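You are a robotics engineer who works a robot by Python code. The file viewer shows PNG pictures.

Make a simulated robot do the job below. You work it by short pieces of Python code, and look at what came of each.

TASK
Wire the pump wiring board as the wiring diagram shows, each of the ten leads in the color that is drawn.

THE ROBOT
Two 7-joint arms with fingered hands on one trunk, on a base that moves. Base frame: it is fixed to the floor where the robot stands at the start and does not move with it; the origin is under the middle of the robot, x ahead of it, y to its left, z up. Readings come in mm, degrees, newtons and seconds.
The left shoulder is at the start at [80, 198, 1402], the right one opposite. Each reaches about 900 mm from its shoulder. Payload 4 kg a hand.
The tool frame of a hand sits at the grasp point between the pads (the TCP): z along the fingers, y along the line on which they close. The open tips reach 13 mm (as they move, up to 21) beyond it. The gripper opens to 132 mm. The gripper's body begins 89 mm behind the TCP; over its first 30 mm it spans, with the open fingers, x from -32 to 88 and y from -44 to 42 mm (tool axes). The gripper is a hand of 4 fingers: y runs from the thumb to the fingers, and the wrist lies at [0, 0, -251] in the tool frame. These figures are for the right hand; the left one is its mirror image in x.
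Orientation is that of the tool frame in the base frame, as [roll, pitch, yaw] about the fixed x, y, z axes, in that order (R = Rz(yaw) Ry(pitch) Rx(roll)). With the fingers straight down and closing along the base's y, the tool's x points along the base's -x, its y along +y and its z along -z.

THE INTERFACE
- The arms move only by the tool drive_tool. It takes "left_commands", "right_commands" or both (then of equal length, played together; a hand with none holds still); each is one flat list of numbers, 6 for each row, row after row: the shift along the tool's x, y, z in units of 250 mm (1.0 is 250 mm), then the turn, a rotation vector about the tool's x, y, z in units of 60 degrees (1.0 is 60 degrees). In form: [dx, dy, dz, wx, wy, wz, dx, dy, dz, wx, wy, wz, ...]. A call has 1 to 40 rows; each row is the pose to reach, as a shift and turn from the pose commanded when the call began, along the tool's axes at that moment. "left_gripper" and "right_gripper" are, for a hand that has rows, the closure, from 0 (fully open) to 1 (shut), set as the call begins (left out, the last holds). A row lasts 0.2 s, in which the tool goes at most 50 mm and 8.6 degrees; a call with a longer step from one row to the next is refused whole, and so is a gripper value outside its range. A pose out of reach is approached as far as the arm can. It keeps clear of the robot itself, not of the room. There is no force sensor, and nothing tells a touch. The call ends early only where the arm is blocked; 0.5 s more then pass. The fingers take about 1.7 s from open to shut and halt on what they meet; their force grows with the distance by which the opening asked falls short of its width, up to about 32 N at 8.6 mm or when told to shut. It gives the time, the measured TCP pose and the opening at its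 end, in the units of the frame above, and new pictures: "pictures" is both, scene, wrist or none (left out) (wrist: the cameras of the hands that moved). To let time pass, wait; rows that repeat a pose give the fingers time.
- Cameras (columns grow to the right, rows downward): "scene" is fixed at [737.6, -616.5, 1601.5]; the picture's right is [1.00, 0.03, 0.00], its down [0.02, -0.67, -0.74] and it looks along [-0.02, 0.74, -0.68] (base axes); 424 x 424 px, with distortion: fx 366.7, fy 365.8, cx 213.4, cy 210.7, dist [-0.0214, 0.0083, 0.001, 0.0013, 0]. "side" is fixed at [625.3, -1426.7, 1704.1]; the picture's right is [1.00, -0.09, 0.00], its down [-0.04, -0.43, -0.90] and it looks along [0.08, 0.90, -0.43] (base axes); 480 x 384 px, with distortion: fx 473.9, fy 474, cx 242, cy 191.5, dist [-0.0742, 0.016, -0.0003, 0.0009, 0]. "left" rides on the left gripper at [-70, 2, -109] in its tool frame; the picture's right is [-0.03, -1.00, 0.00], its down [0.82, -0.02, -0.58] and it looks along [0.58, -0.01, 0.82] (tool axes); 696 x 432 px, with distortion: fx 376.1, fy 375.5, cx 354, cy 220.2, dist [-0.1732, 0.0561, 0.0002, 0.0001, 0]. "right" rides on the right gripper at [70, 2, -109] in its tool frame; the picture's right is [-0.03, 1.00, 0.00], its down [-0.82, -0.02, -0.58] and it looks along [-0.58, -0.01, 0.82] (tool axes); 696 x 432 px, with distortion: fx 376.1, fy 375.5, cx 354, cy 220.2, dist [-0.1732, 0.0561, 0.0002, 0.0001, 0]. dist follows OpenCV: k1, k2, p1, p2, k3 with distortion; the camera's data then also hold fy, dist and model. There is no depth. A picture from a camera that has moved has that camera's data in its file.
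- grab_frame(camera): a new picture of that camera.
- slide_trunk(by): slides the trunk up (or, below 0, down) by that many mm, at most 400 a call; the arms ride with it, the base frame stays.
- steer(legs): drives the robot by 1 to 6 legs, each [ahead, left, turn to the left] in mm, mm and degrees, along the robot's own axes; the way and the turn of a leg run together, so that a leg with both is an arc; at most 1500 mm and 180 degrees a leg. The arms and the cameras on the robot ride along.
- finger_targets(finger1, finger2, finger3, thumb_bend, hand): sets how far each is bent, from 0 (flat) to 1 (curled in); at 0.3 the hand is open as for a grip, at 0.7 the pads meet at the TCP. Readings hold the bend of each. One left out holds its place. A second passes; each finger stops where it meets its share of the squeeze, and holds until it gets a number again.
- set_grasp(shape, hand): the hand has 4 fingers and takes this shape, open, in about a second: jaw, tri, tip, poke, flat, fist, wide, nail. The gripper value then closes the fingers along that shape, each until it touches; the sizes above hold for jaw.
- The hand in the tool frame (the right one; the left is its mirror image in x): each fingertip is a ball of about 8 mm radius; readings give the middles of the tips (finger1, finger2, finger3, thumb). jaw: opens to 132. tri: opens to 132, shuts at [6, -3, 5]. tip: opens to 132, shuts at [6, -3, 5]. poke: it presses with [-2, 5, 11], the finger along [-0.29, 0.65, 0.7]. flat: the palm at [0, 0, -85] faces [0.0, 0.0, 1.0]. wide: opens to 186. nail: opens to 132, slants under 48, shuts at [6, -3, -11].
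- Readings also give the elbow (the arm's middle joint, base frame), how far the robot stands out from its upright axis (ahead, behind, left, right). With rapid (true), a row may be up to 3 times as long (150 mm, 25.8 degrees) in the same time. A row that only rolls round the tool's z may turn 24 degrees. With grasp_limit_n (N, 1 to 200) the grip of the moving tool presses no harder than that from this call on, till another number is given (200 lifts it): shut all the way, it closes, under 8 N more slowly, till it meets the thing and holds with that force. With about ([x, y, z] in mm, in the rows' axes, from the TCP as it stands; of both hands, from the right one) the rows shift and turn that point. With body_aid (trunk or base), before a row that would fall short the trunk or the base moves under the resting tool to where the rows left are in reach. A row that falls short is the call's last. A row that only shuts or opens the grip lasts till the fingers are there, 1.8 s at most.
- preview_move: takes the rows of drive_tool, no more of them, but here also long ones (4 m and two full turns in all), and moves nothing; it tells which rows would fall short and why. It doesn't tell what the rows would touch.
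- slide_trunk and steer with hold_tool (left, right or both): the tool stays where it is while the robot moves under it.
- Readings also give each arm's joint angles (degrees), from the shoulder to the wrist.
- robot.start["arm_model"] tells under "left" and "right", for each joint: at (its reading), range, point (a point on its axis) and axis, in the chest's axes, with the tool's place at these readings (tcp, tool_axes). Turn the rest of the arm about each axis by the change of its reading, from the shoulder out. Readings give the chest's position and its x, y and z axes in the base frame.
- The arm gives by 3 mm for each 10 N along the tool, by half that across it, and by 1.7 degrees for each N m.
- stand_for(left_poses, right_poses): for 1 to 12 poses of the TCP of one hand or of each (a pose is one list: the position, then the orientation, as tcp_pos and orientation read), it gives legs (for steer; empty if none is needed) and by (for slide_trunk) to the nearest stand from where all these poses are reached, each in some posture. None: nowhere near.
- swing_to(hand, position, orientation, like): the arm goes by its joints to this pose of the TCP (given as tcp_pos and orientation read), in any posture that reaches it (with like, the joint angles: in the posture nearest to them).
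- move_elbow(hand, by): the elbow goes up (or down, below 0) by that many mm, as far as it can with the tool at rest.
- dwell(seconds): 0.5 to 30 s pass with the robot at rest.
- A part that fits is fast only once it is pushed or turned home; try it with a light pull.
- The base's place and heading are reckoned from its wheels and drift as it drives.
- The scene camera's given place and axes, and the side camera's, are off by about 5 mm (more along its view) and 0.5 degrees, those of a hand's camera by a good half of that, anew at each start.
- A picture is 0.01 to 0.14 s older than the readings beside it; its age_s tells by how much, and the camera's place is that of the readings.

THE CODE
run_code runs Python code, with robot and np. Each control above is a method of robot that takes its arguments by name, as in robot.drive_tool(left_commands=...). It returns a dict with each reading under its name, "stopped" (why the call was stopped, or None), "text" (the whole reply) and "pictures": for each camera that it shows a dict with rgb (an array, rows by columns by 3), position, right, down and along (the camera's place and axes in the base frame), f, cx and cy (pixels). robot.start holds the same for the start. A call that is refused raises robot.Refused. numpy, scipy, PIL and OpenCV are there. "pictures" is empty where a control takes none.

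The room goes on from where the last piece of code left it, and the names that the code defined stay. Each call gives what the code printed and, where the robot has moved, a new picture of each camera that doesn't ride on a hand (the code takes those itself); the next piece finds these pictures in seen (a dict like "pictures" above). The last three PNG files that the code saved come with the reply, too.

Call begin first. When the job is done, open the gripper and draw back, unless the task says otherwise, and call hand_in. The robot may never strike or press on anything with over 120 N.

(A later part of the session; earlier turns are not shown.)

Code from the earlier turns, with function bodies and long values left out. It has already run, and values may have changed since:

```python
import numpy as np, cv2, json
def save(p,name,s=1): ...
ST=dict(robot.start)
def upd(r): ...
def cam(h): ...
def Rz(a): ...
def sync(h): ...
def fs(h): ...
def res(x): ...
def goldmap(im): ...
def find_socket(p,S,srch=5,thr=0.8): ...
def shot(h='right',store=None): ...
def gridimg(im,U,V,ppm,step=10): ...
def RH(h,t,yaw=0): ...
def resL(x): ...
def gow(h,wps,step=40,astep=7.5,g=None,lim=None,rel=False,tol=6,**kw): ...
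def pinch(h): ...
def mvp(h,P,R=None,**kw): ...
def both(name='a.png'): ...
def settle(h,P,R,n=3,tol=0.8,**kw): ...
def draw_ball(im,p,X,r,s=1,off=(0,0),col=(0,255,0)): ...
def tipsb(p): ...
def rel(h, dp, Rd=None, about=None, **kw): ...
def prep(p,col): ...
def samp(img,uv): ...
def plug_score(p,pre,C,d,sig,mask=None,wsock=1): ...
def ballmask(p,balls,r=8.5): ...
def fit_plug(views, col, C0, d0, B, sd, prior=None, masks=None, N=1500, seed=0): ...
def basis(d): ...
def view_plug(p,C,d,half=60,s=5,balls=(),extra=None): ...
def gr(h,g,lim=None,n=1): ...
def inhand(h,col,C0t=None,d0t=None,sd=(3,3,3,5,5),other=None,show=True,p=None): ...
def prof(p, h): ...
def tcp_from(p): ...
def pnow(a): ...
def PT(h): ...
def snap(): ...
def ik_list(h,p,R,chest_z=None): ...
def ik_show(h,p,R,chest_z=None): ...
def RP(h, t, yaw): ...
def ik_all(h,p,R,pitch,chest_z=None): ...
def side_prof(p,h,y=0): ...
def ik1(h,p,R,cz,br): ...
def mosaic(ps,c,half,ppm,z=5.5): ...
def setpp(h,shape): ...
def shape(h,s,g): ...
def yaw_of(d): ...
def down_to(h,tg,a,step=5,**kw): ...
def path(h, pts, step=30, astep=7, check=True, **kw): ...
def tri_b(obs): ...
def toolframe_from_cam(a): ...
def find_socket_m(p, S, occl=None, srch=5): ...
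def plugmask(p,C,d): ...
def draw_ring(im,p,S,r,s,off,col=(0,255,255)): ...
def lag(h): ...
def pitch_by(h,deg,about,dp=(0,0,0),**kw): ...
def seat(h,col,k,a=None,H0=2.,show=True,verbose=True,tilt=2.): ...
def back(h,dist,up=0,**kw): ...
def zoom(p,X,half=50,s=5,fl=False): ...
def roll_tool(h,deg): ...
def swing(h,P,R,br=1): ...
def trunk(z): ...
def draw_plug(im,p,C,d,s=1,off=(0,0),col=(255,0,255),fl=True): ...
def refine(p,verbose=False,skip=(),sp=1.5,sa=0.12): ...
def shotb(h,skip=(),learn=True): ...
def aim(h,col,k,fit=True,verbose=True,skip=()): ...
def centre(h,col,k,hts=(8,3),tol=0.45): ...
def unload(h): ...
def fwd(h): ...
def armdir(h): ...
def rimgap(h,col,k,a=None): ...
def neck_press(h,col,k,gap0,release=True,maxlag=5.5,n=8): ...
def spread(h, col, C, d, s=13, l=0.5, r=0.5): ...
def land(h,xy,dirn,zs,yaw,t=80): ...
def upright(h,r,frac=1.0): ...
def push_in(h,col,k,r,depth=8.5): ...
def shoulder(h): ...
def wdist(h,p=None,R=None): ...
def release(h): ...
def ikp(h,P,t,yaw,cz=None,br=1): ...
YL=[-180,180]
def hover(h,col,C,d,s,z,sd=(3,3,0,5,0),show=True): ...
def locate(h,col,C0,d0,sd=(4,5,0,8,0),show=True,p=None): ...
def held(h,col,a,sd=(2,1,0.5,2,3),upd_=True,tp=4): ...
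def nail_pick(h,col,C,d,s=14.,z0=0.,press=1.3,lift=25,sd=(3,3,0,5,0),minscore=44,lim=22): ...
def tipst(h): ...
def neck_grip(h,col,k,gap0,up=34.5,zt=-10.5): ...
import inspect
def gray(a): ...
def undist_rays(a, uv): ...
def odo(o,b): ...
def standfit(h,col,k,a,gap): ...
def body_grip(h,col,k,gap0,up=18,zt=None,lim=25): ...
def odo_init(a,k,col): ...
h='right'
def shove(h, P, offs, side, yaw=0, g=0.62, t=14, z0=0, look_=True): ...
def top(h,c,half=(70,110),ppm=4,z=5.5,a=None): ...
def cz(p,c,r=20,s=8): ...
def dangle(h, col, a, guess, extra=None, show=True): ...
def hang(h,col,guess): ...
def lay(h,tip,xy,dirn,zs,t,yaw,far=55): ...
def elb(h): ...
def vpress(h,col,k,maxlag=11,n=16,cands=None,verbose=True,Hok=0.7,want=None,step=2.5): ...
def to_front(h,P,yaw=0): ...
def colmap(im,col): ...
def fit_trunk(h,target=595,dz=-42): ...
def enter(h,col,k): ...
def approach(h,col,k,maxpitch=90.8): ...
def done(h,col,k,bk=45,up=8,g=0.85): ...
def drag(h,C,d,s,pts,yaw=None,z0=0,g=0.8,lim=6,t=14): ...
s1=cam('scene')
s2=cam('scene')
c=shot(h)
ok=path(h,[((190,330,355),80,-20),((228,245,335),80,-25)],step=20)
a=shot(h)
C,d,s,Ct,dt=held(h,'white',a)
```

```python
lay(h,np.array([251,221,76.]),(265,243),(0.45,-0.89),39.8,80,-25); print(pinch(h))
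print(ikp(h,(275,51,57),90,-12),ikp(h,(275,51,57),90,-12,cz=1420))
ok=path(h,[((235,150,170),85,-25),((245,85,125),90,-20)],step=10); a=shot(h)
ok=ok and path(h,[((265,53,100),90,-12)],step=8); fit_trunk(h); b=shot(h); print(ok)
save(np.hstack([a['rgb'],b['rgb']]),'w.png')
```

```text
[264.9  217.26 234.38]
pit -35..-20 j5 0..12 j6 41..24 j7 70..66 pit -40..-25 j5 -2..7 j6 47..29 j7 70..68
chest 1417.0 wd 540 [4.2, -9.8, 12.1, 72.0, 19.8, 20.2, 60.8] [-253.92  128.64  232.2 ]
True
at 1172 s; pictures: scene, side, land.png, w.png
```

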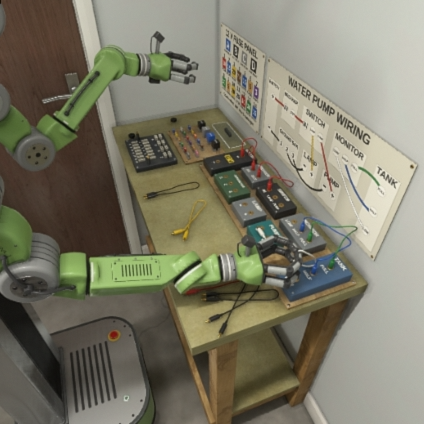

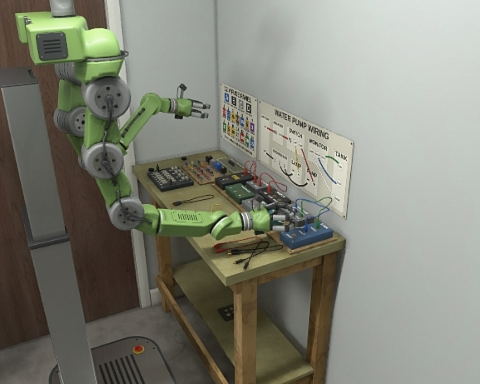

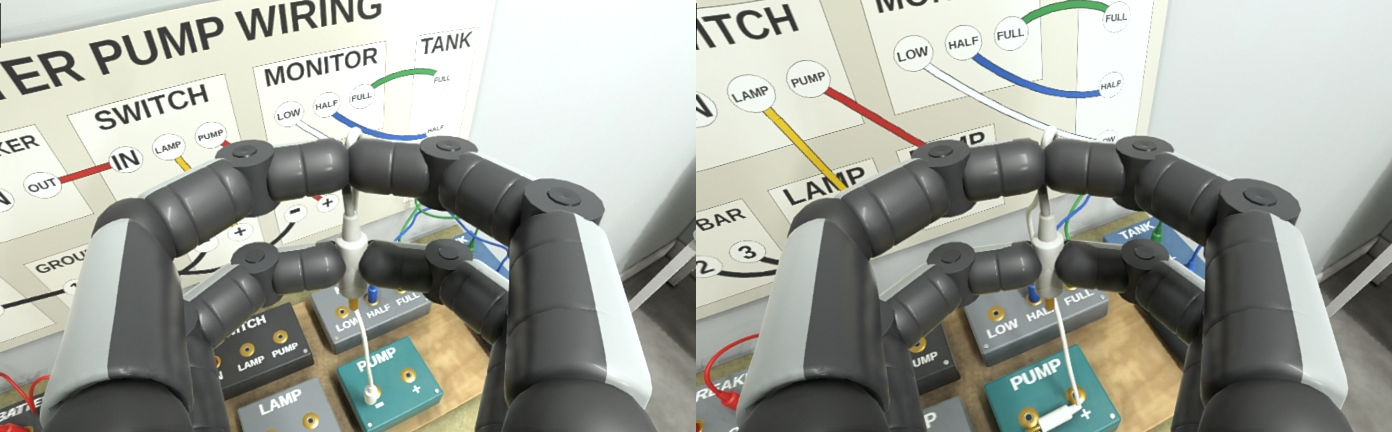

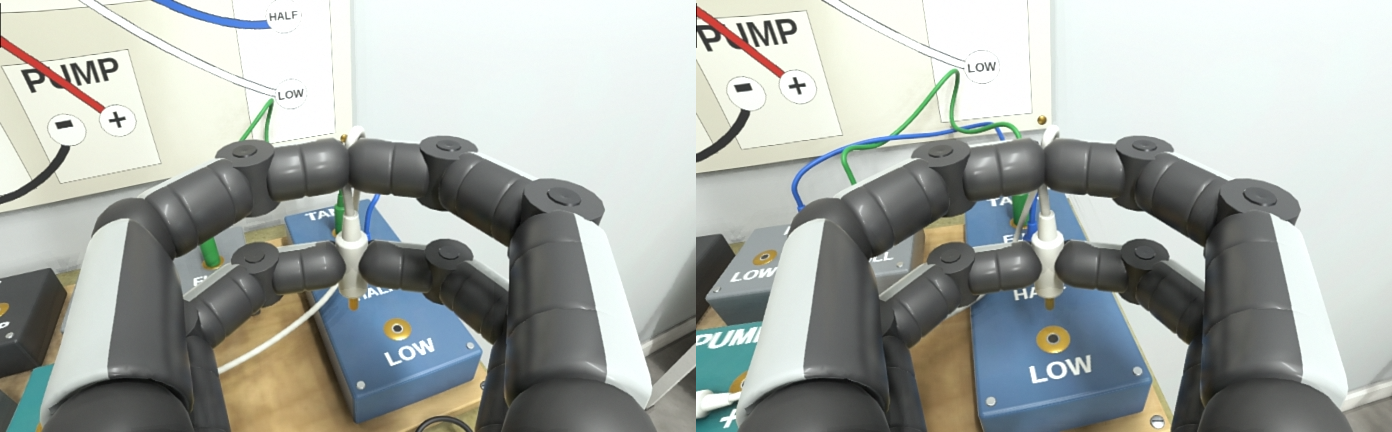

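```python
r=approach(h,'white','TL',maxpitch=90.3); H=enter(h,'white','TL')
```

```text
Ct [-34.12   0.28  -6.55] tilt [-5.59  1.05] sc 47 | n 2 [-0.63  0.5  -0.3 ] off [ 0.03 -0.04] err 0.029 | tip-sock [-0.53  0.92 18.24]
Ct [-34.12   0.28  -6.55] tilt [-5.65  0.97] sc 0 | n 1 [-0.11  0.75 -0.34] off [-1.44  0.49] err 0.035 | tip-sock [1.17 0.31 5.13]
elbow [-233.98  130.82  231.9 ] wd 566 pitch 90.1
Ct [-34.12   0.28  -6.55] tilt [-5.6   1.19] sc 0 | n 1 [-0.11  0.75 -0.34] off [-0.85 -0.53] err 0.029 | tip-sock [-0.45 -0.4   3.94]
lag [ 1.01 -1.12  1.83] tip-sock [ 0.23 -0.27 -1.99] [-1.26 -0.02 -2.99] H 8.7
after entry [-1.25 -0.02 -2.99]
at 1176 s; pictures: scene, side, w.png, aim.png, push.png
```

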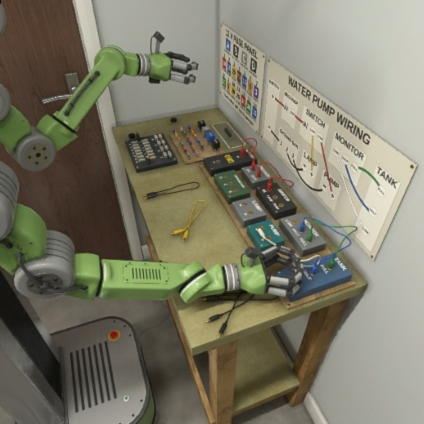

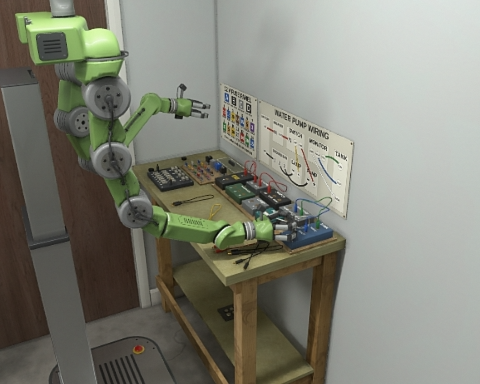

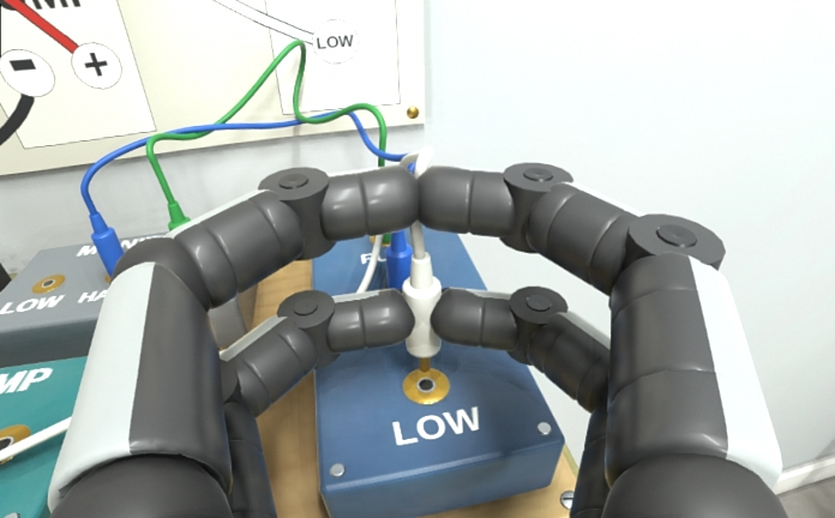

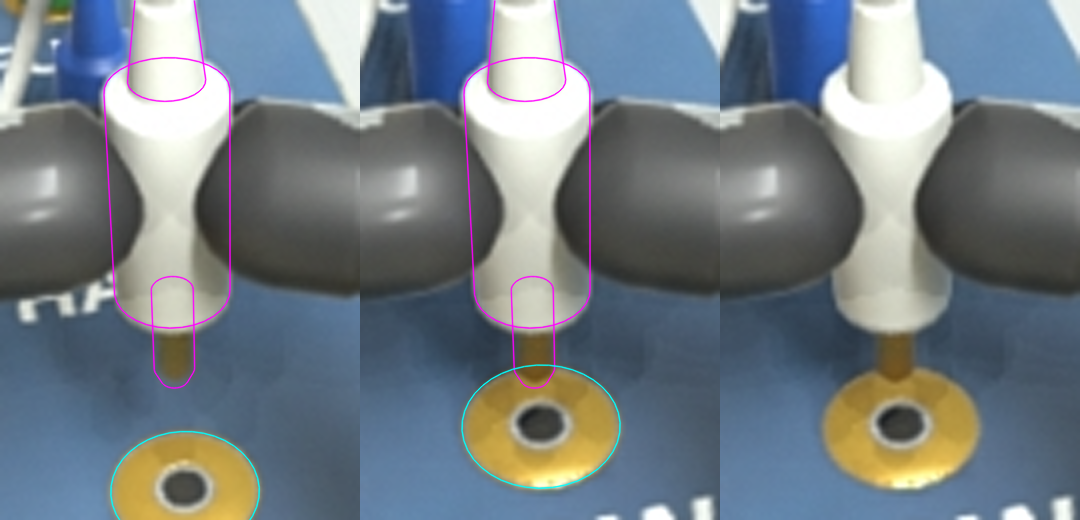

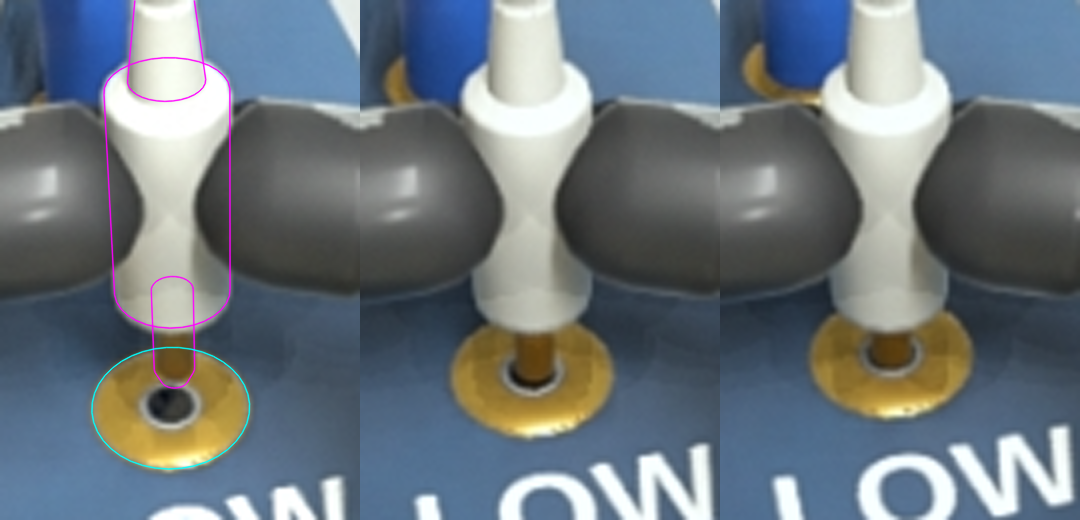

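```python
H=vpress(h,'white','TL',Hok=0.9)
```

```text
stand gap 9.4 lean [ 0.65 -0.18] sc 46 H0 8.7
down/load: 2.6/-0.1(-0.1,0.1)H6.2 3.4/1.6(-0.7,-0.1)H5.2 4.6/2.9(-0.5,-0.1)H0.7 5.4/4.6(-0.3,-0.0)H2.4 8.9/3.6(-0.7,0.2)H-0.8 10.0/5.0(-0.3,0.2)H0.3 10.0/7.5(-0.3,0.2)H0.2 (12, 30)
at 1184 s; pictures: scene, side, w.png, press.png
```

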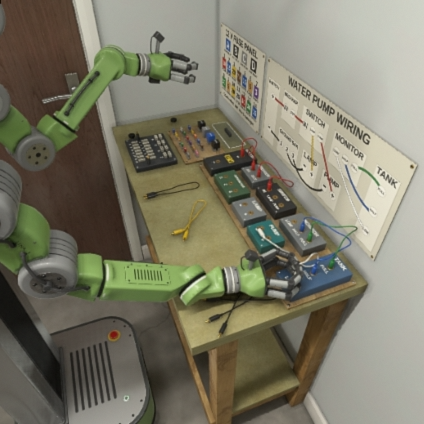

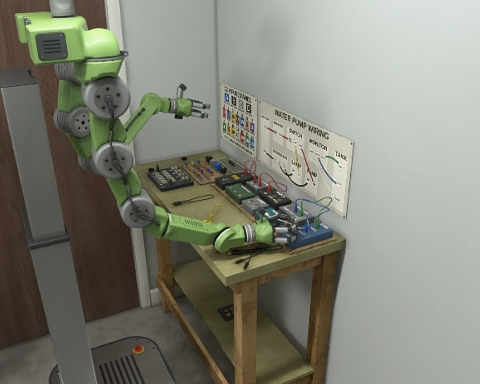

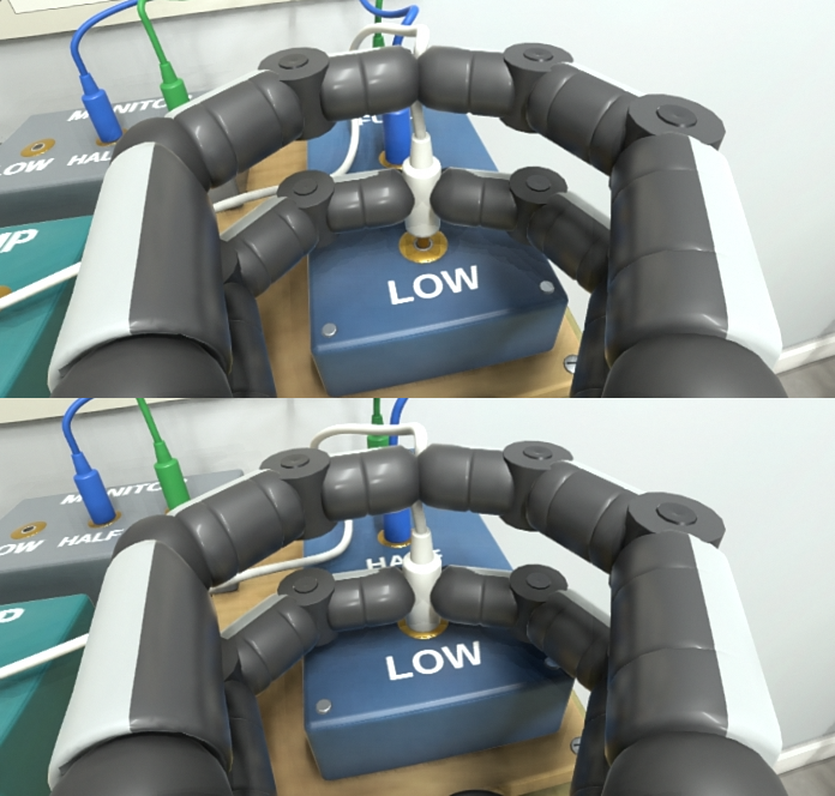

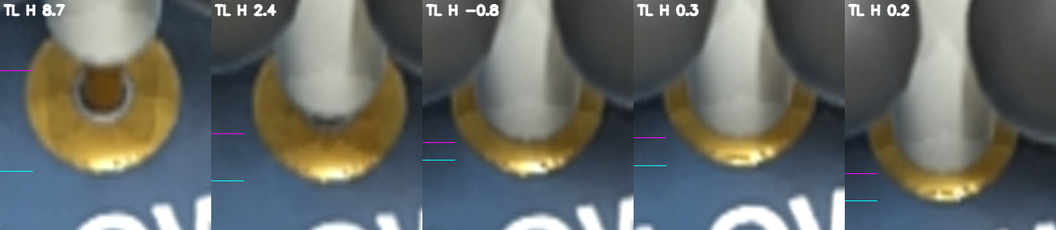

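```python
a=done(h,'white','TL',bk=35,up=12,g=0.8)
ok=path(h,[((228,70,150),88,-18),((235,130,175),60,-32),((268,205,135),5,-65)],step=20); print(ok,ST['right_joint angles'],wdist(h))
a=shotb(h); save(a['rgb'],'w.png',1.3); top(h,(290,190),(70,110),4,45.3,a);
```

```text
TL after release H -1.1, from afar 0.4
True [-8.7, 21.1, 52.1, 20.1, 139.0, 111.9, -53.9] 571.4974603940691
at 1192 s; pictures: scene, side, g.png, w.png, top.png
```

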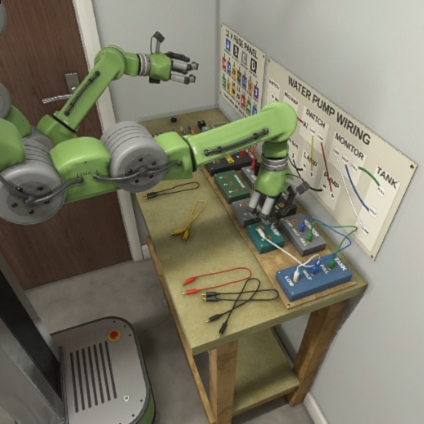

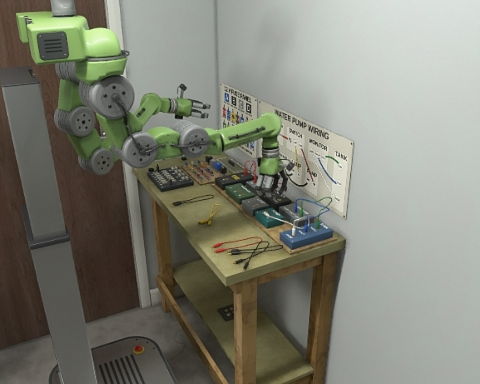

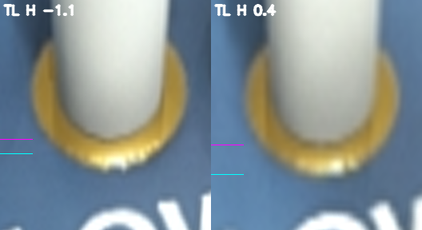

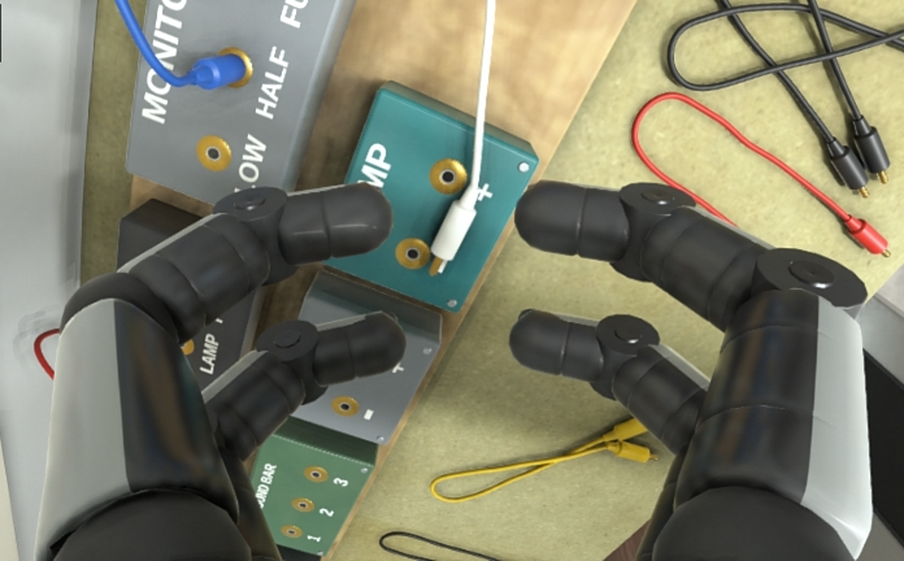

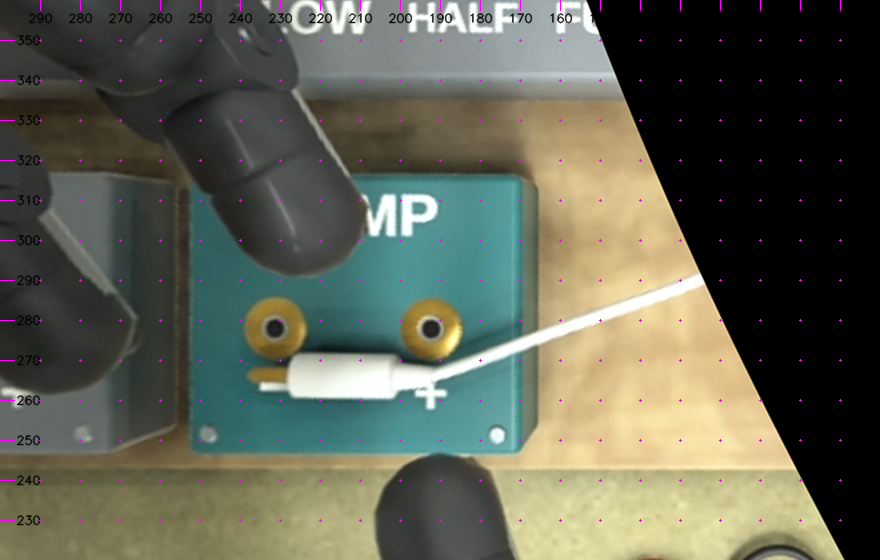

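```python
gr(h,0.86,lim=200); path(h,[((267,210,110),0,-88)],step=20)
nail_pick(h,'white',(266,227,45.3),[0,1,0],s=15.5,z0=39.8,press=0.8)
a=shot(h); save(a['rgb'],'w.png',1.2); print(ST['right_joint angles'])
```

```text
plug [265.46 225.67  45.3 ] yaw -91 score 53.4
down [265.13 208.76  49.47] target [265.27 210.18  48.8 ]
[0.76, 0.74, 0.74, 0.85] [[17.2, 4.8, -10.8], [-17.1, 8.8, -12.4], [-17.5, -11.0, -12.2], [19.6, -6.0, -10.5]] 0.0
held [-33.46  -0.19  -7.14] [ 0.8  -7.85] score 43
[-7.3, 23.7, 38.2, 25.1, 146.8, 105.4, -27.1]
at 1201 s; pictures: scene, side, loc.png, w.png
```

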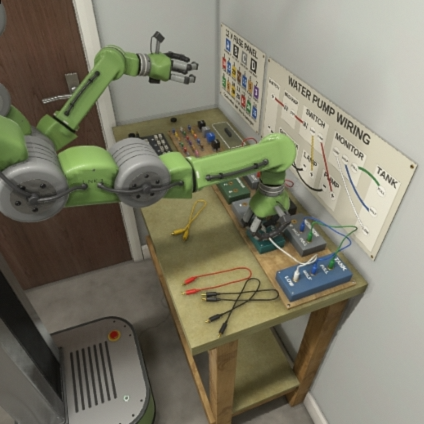

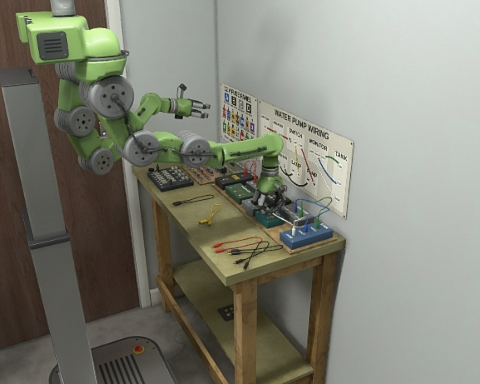

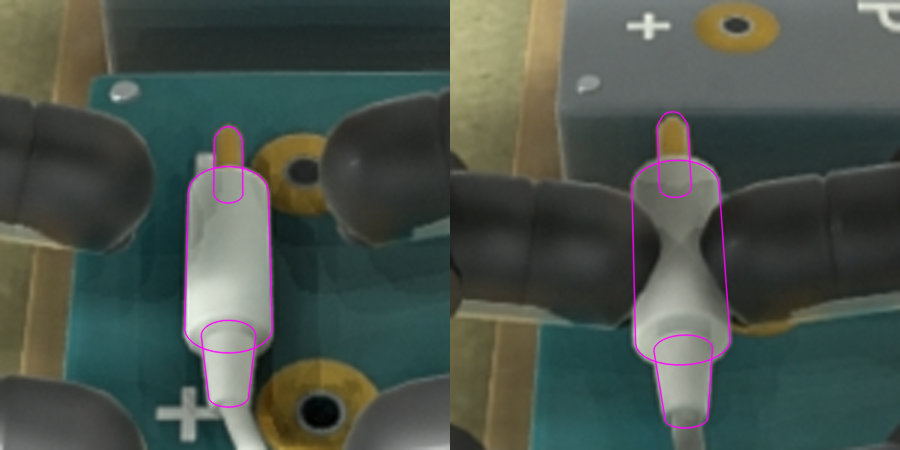

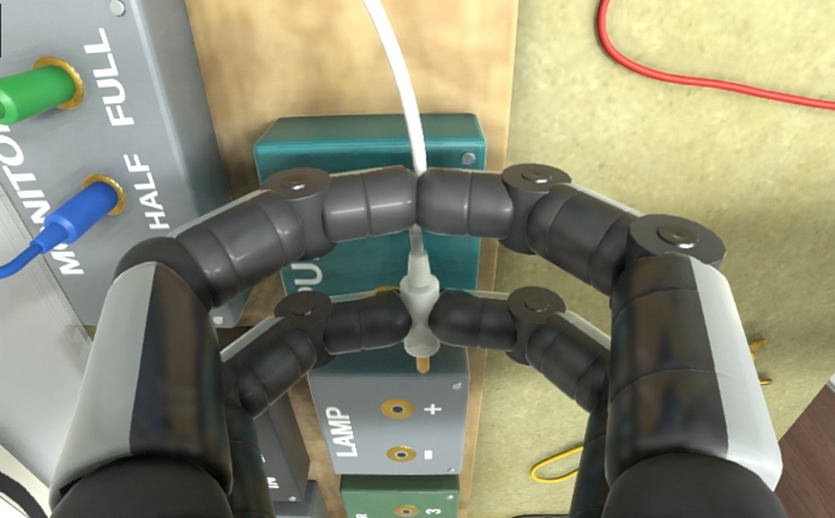

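```python
ok=path(h,[((270,190,105),10,-70),((280,180,120),55,-48),((300,195,112),86,-32)],step=15); print(ok,ST['right_joint angles'])
upd(robot.slide_trunk(by=-70.,hold_tool=h)); sync('left'); sync('right'); a=shot(h)
ok=ok and path(h,[((335,225,95),90,-26),((362,227,90),90,-24)],step=8); fit_trunk(h,dz=-33)
r=aim(h,'white','ML'); save(np.vstack([a['rgb'],r['a']['rgb']]),'w.png',1.3); save(np.hstack([r['im'],r['raw']]),'aim.png')
```

```text
True [-28.2, 3.7, 31.1, 35.9, 63.9, 70.6, 0.3]
chest 1305.8 wd 570 [-26.0, 6.2, 36.3, 38.9, 67.2, 58.3, -4.2] [-126.63  199.21  188.4 ]
Ct [-32.88  -1.85  -6.79] tilt [-6.63  2.95] sc 38 | n 1 [ 0.24  0.47 -0.07] off [ 1.   -0.42] err 0.010 | tip-sock [-8.96  5.71 22.45]
at 1210 s; pictures: scene, side, w.png, aim.png
```

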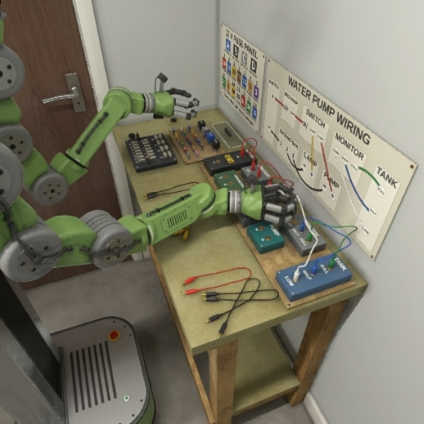

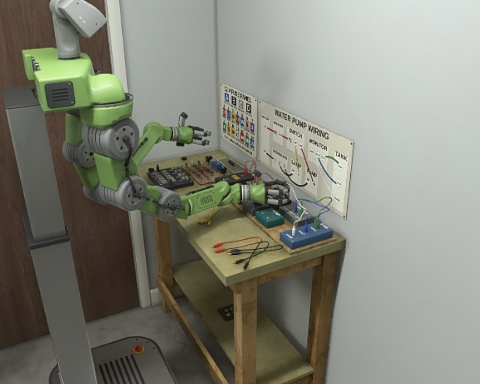

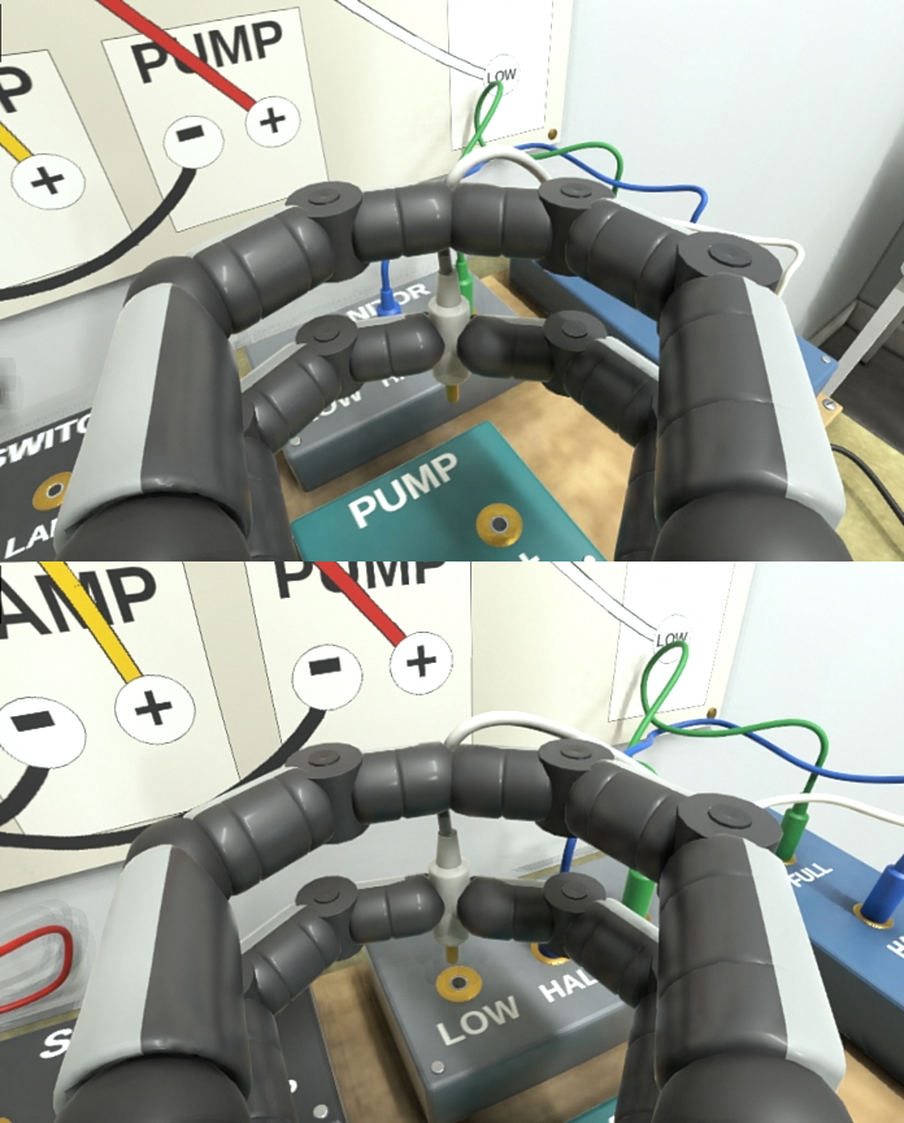

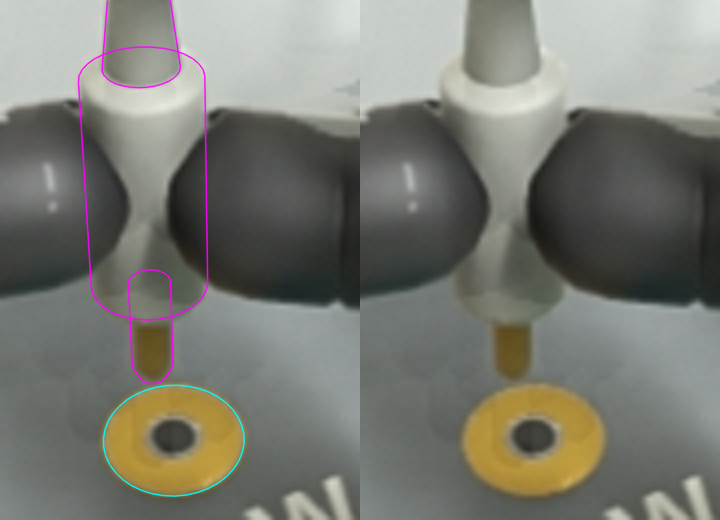

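```python
r=approach(h,'white','ML',maxpitch=90.3); H=enter(h,'white','ML')
```

```text
Ct [-33.06  -1.85  -6.76] tilt [-6.43  2.91] sc 40 | n 1 [ 0.24  0.47 -0.07] off [-0.58  0.12] err 0.006 | tip-sock [ 0.93 -0.72 18.55]
Ct [-33.06  -1.85  -6.76] tilt [-6.42  2.96] sc 0 | n 1 [ 0.24  0.47 -0.07] off [ 1.06 -0.43] err 0.009 | tip-sock [0.11 0.29 6.42]
elbow [-114.51  201.13  191.9 ] wd 587 pitch 89.9
Ct [-33.06  -1.85  -6.76] tilt [-6.48  2.91] sc 0 | n 1 [ 0.24  0.47 -0.07] off [-0.13  1.34] err 0.011 | tip-sock [ 0.5  -0.12  2.76]
lag [2.23 0.19 2.98] tip-sock [-1.03  0.6  -1.81] [-0.57  0.58 -4.59] H 8.5
after entry [-0.58  0.57 -4.59]
at 1215 s; pictures: scene, side, w.png, aim.png, push.png
```

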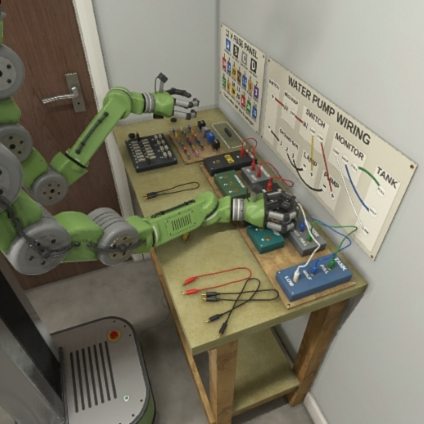

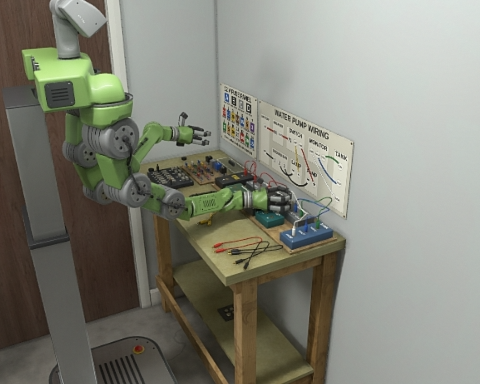

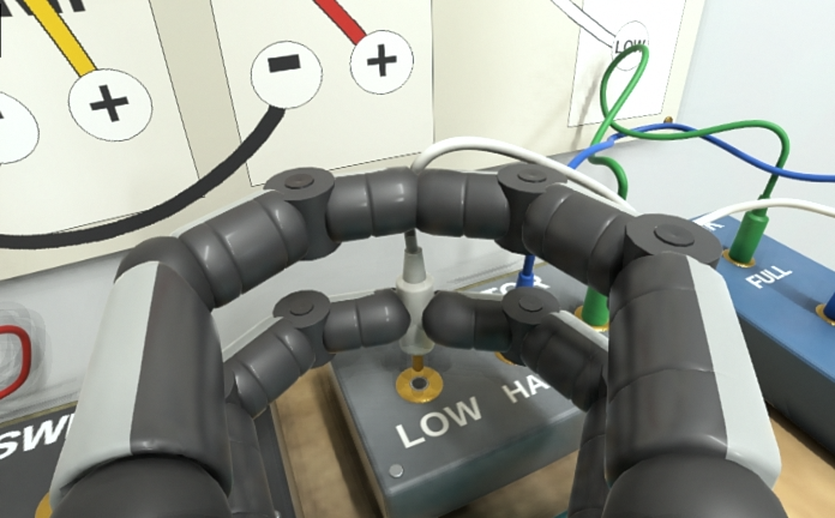

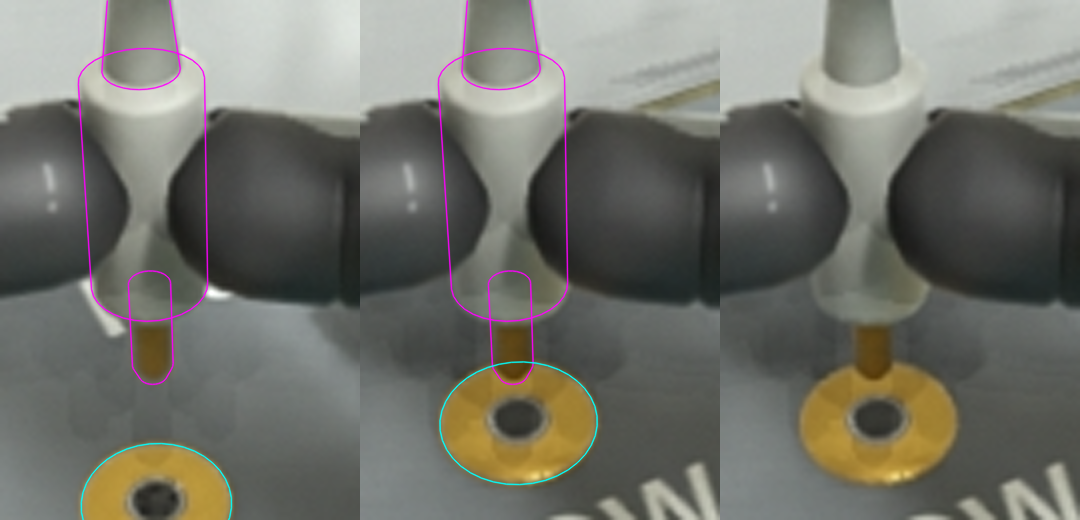

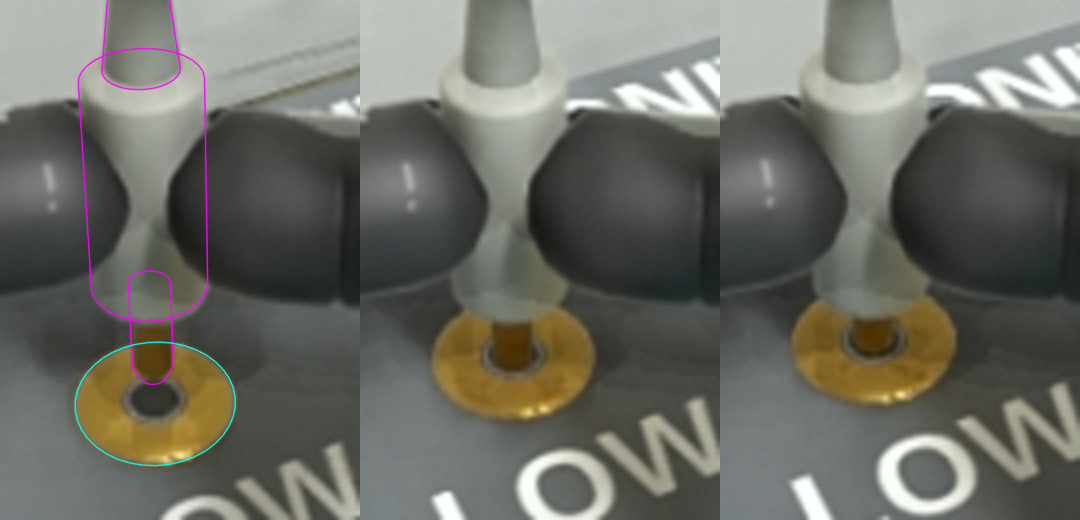

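```python
src=inspect.getsource(vpress).replace("good=good+1 if H<Hok else 0;","good=good+1 if (H<Hok and -x[2]>H0-1.2) else 0;").replace("if good>=2 and load>5 and stuck: break","if good>=2 and load>6 and stuck: break")
exec(src); VP_SRC=src
H=vpress(h,'white','ML',Hok=1.0)
```

```text
stand gap 9.3 lean [ 0.32 -0.21] sc 39 H0 8.4
down/load: 2.0/0.5(-0.2,-0.1)H6.5 2.7/2.3(-0.5,-0.0)H5.5 4.0/3.5(-0.6,0.2)H4.5 7.3/2.7(-0.6,0.5)H1.6 9.1/3.4(-0.5,0.2)H0.3 9.2/5.8(-0.4,0.5)H0.3 9.3/7.9(-0.4,0.4)H0.3 (20, 17)
at 1222 s; pictures: scene, side, w.png, press.png
```

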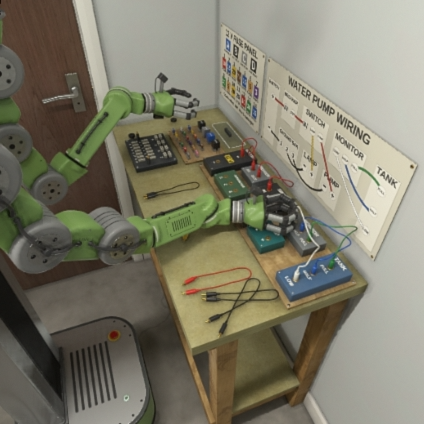

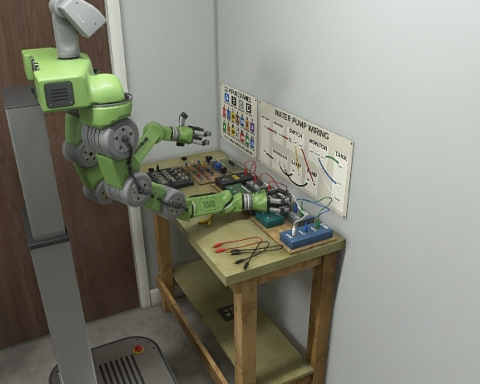

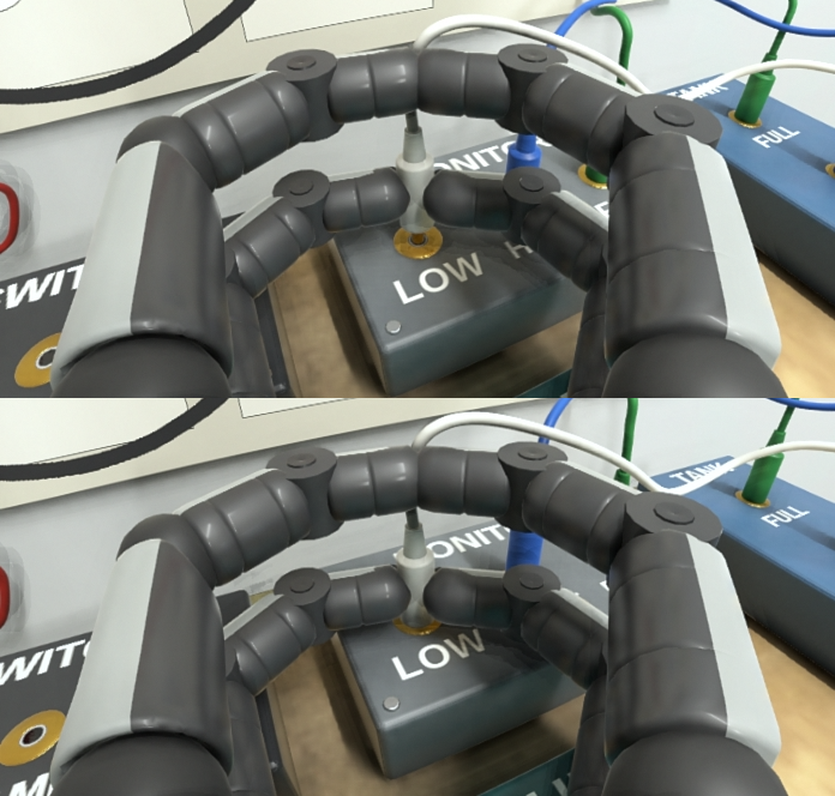

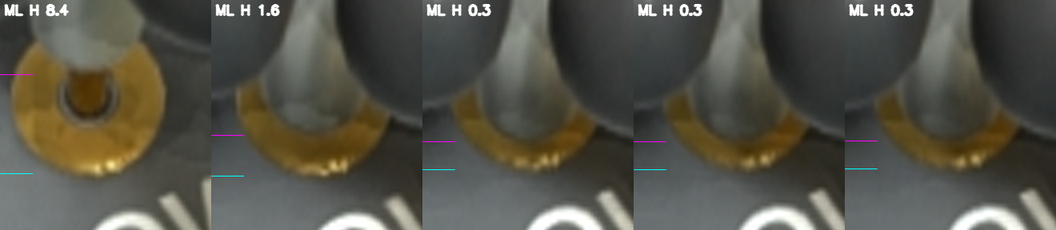

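```python
a=done(h,'white','ML')
to_front(h,(110,340,110)); gr(h,0.3); upd(robot.dwell(seconds=0.8)); a=top(h,(120,350),(90,130),5)
```

```text
ML after release H 1.0, from afar 0.7
True [-30.4, -18.4, 81.1, 38.2, 138.0, 115.1, -99.2] 1385.2
at 1235 s; pictures: scene, side, g.png, top.png
```

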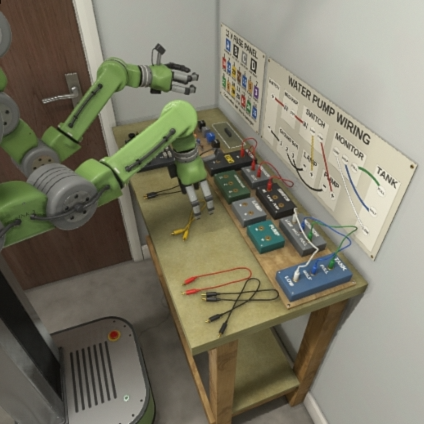

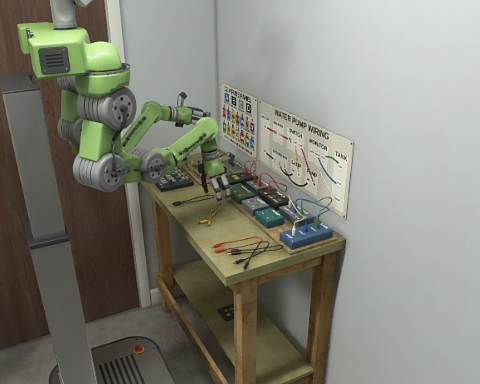

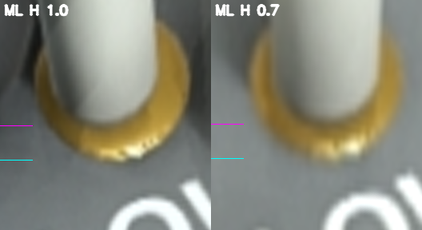

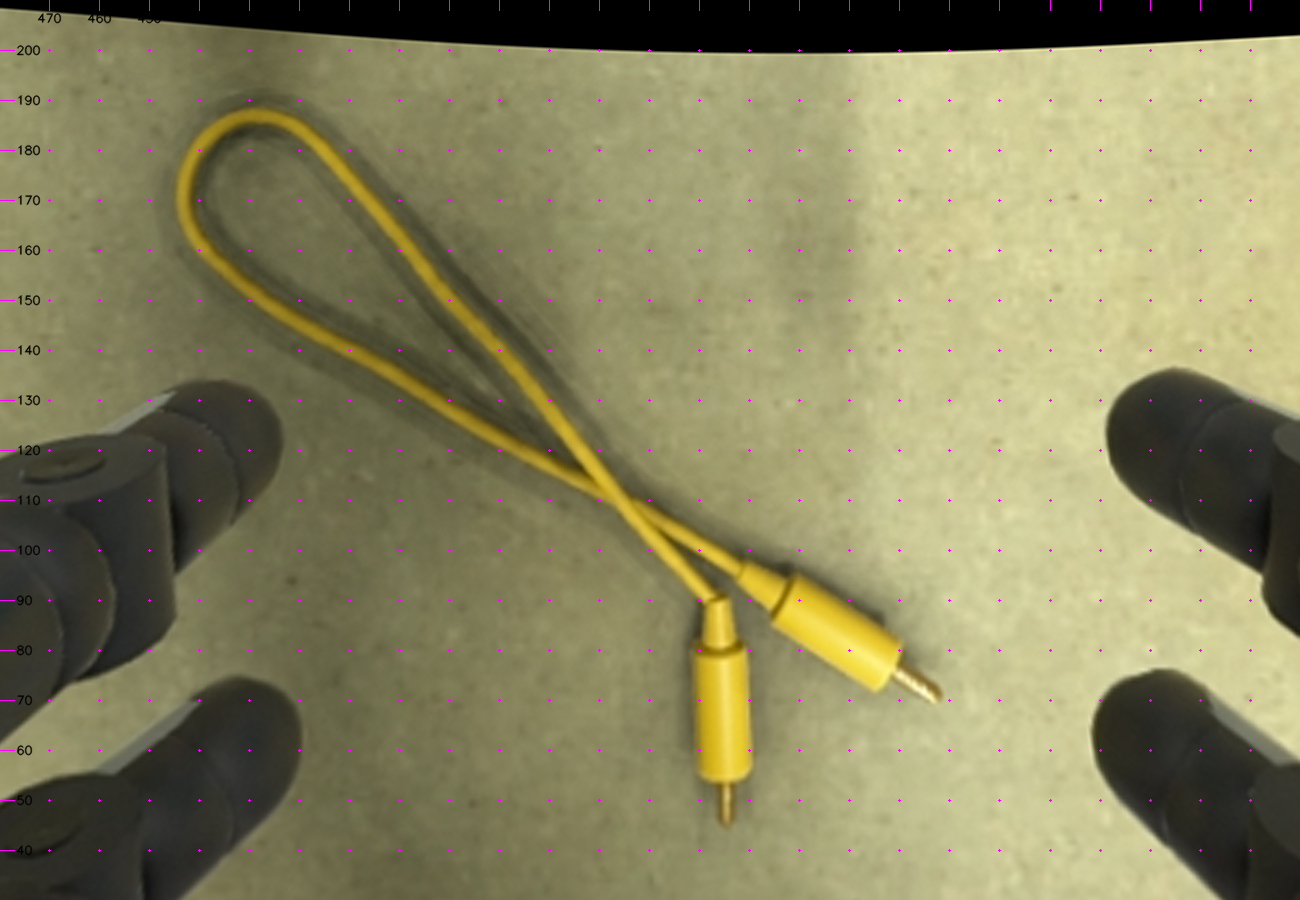

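```python
a=shove(h,(60,319.5),[(2,15),(8,40),(10,72)],'R',g=0.62,t=18); top(h,(100,370),a=a,ppm=5);
```

```text
at 1246 s; pictures: scene, side, shove.png, top.png
```

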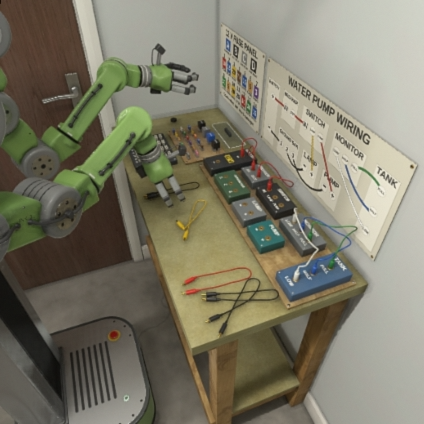

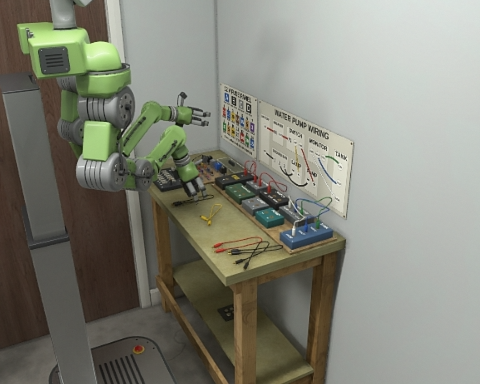

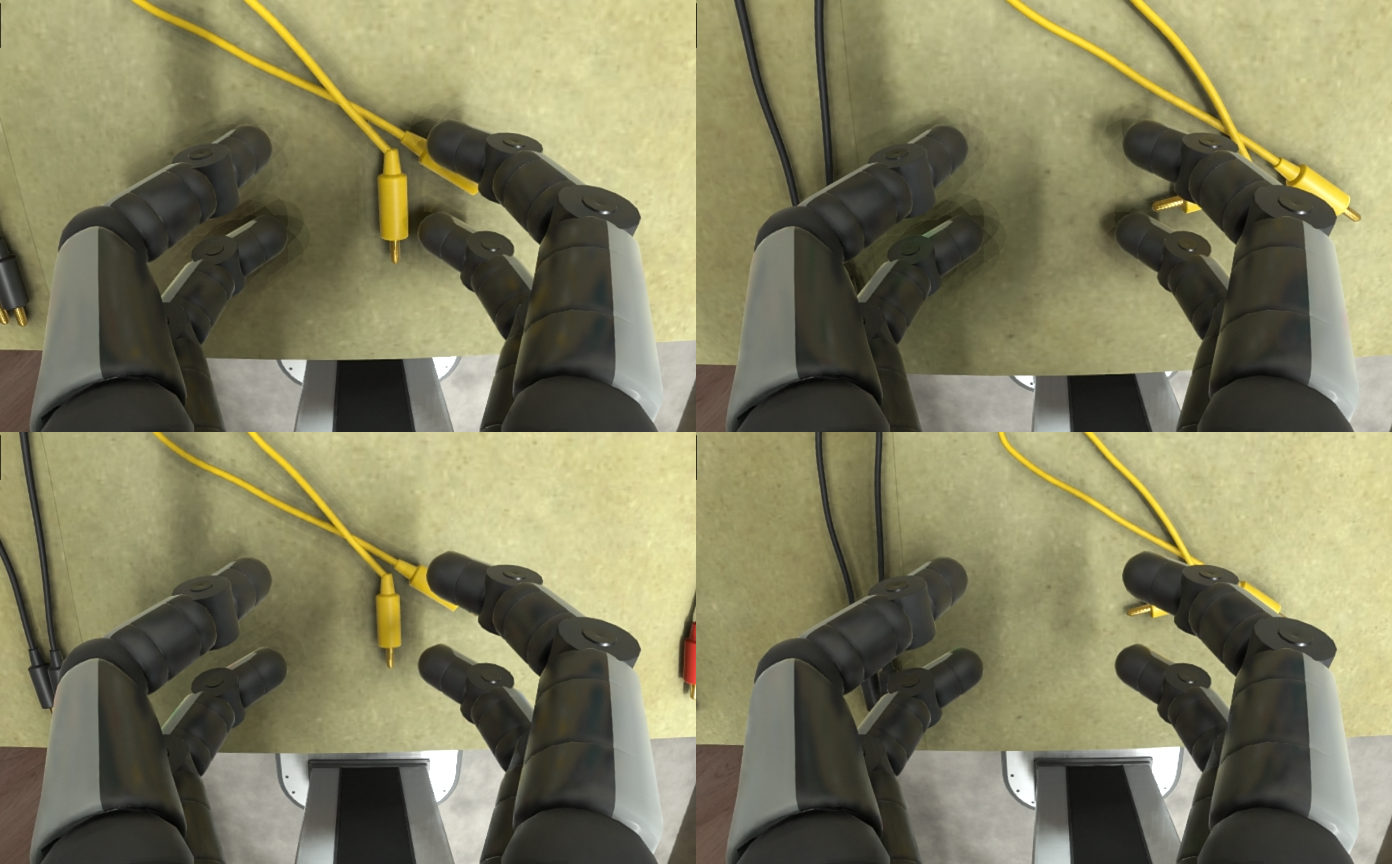

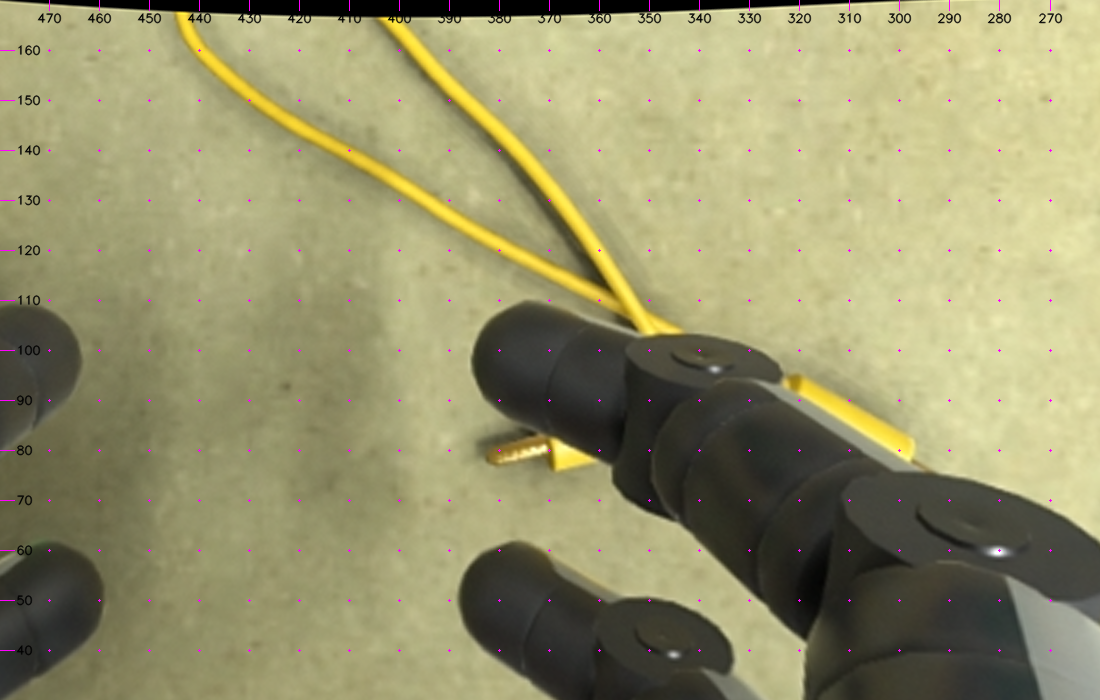

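```python
gr(h,0.3); path(h,[((90,340,100),8,0)]); a=top(h,(100,345),(70,110),5)
```

```text
at 1248 s; pictures: scene, side, top.png
```

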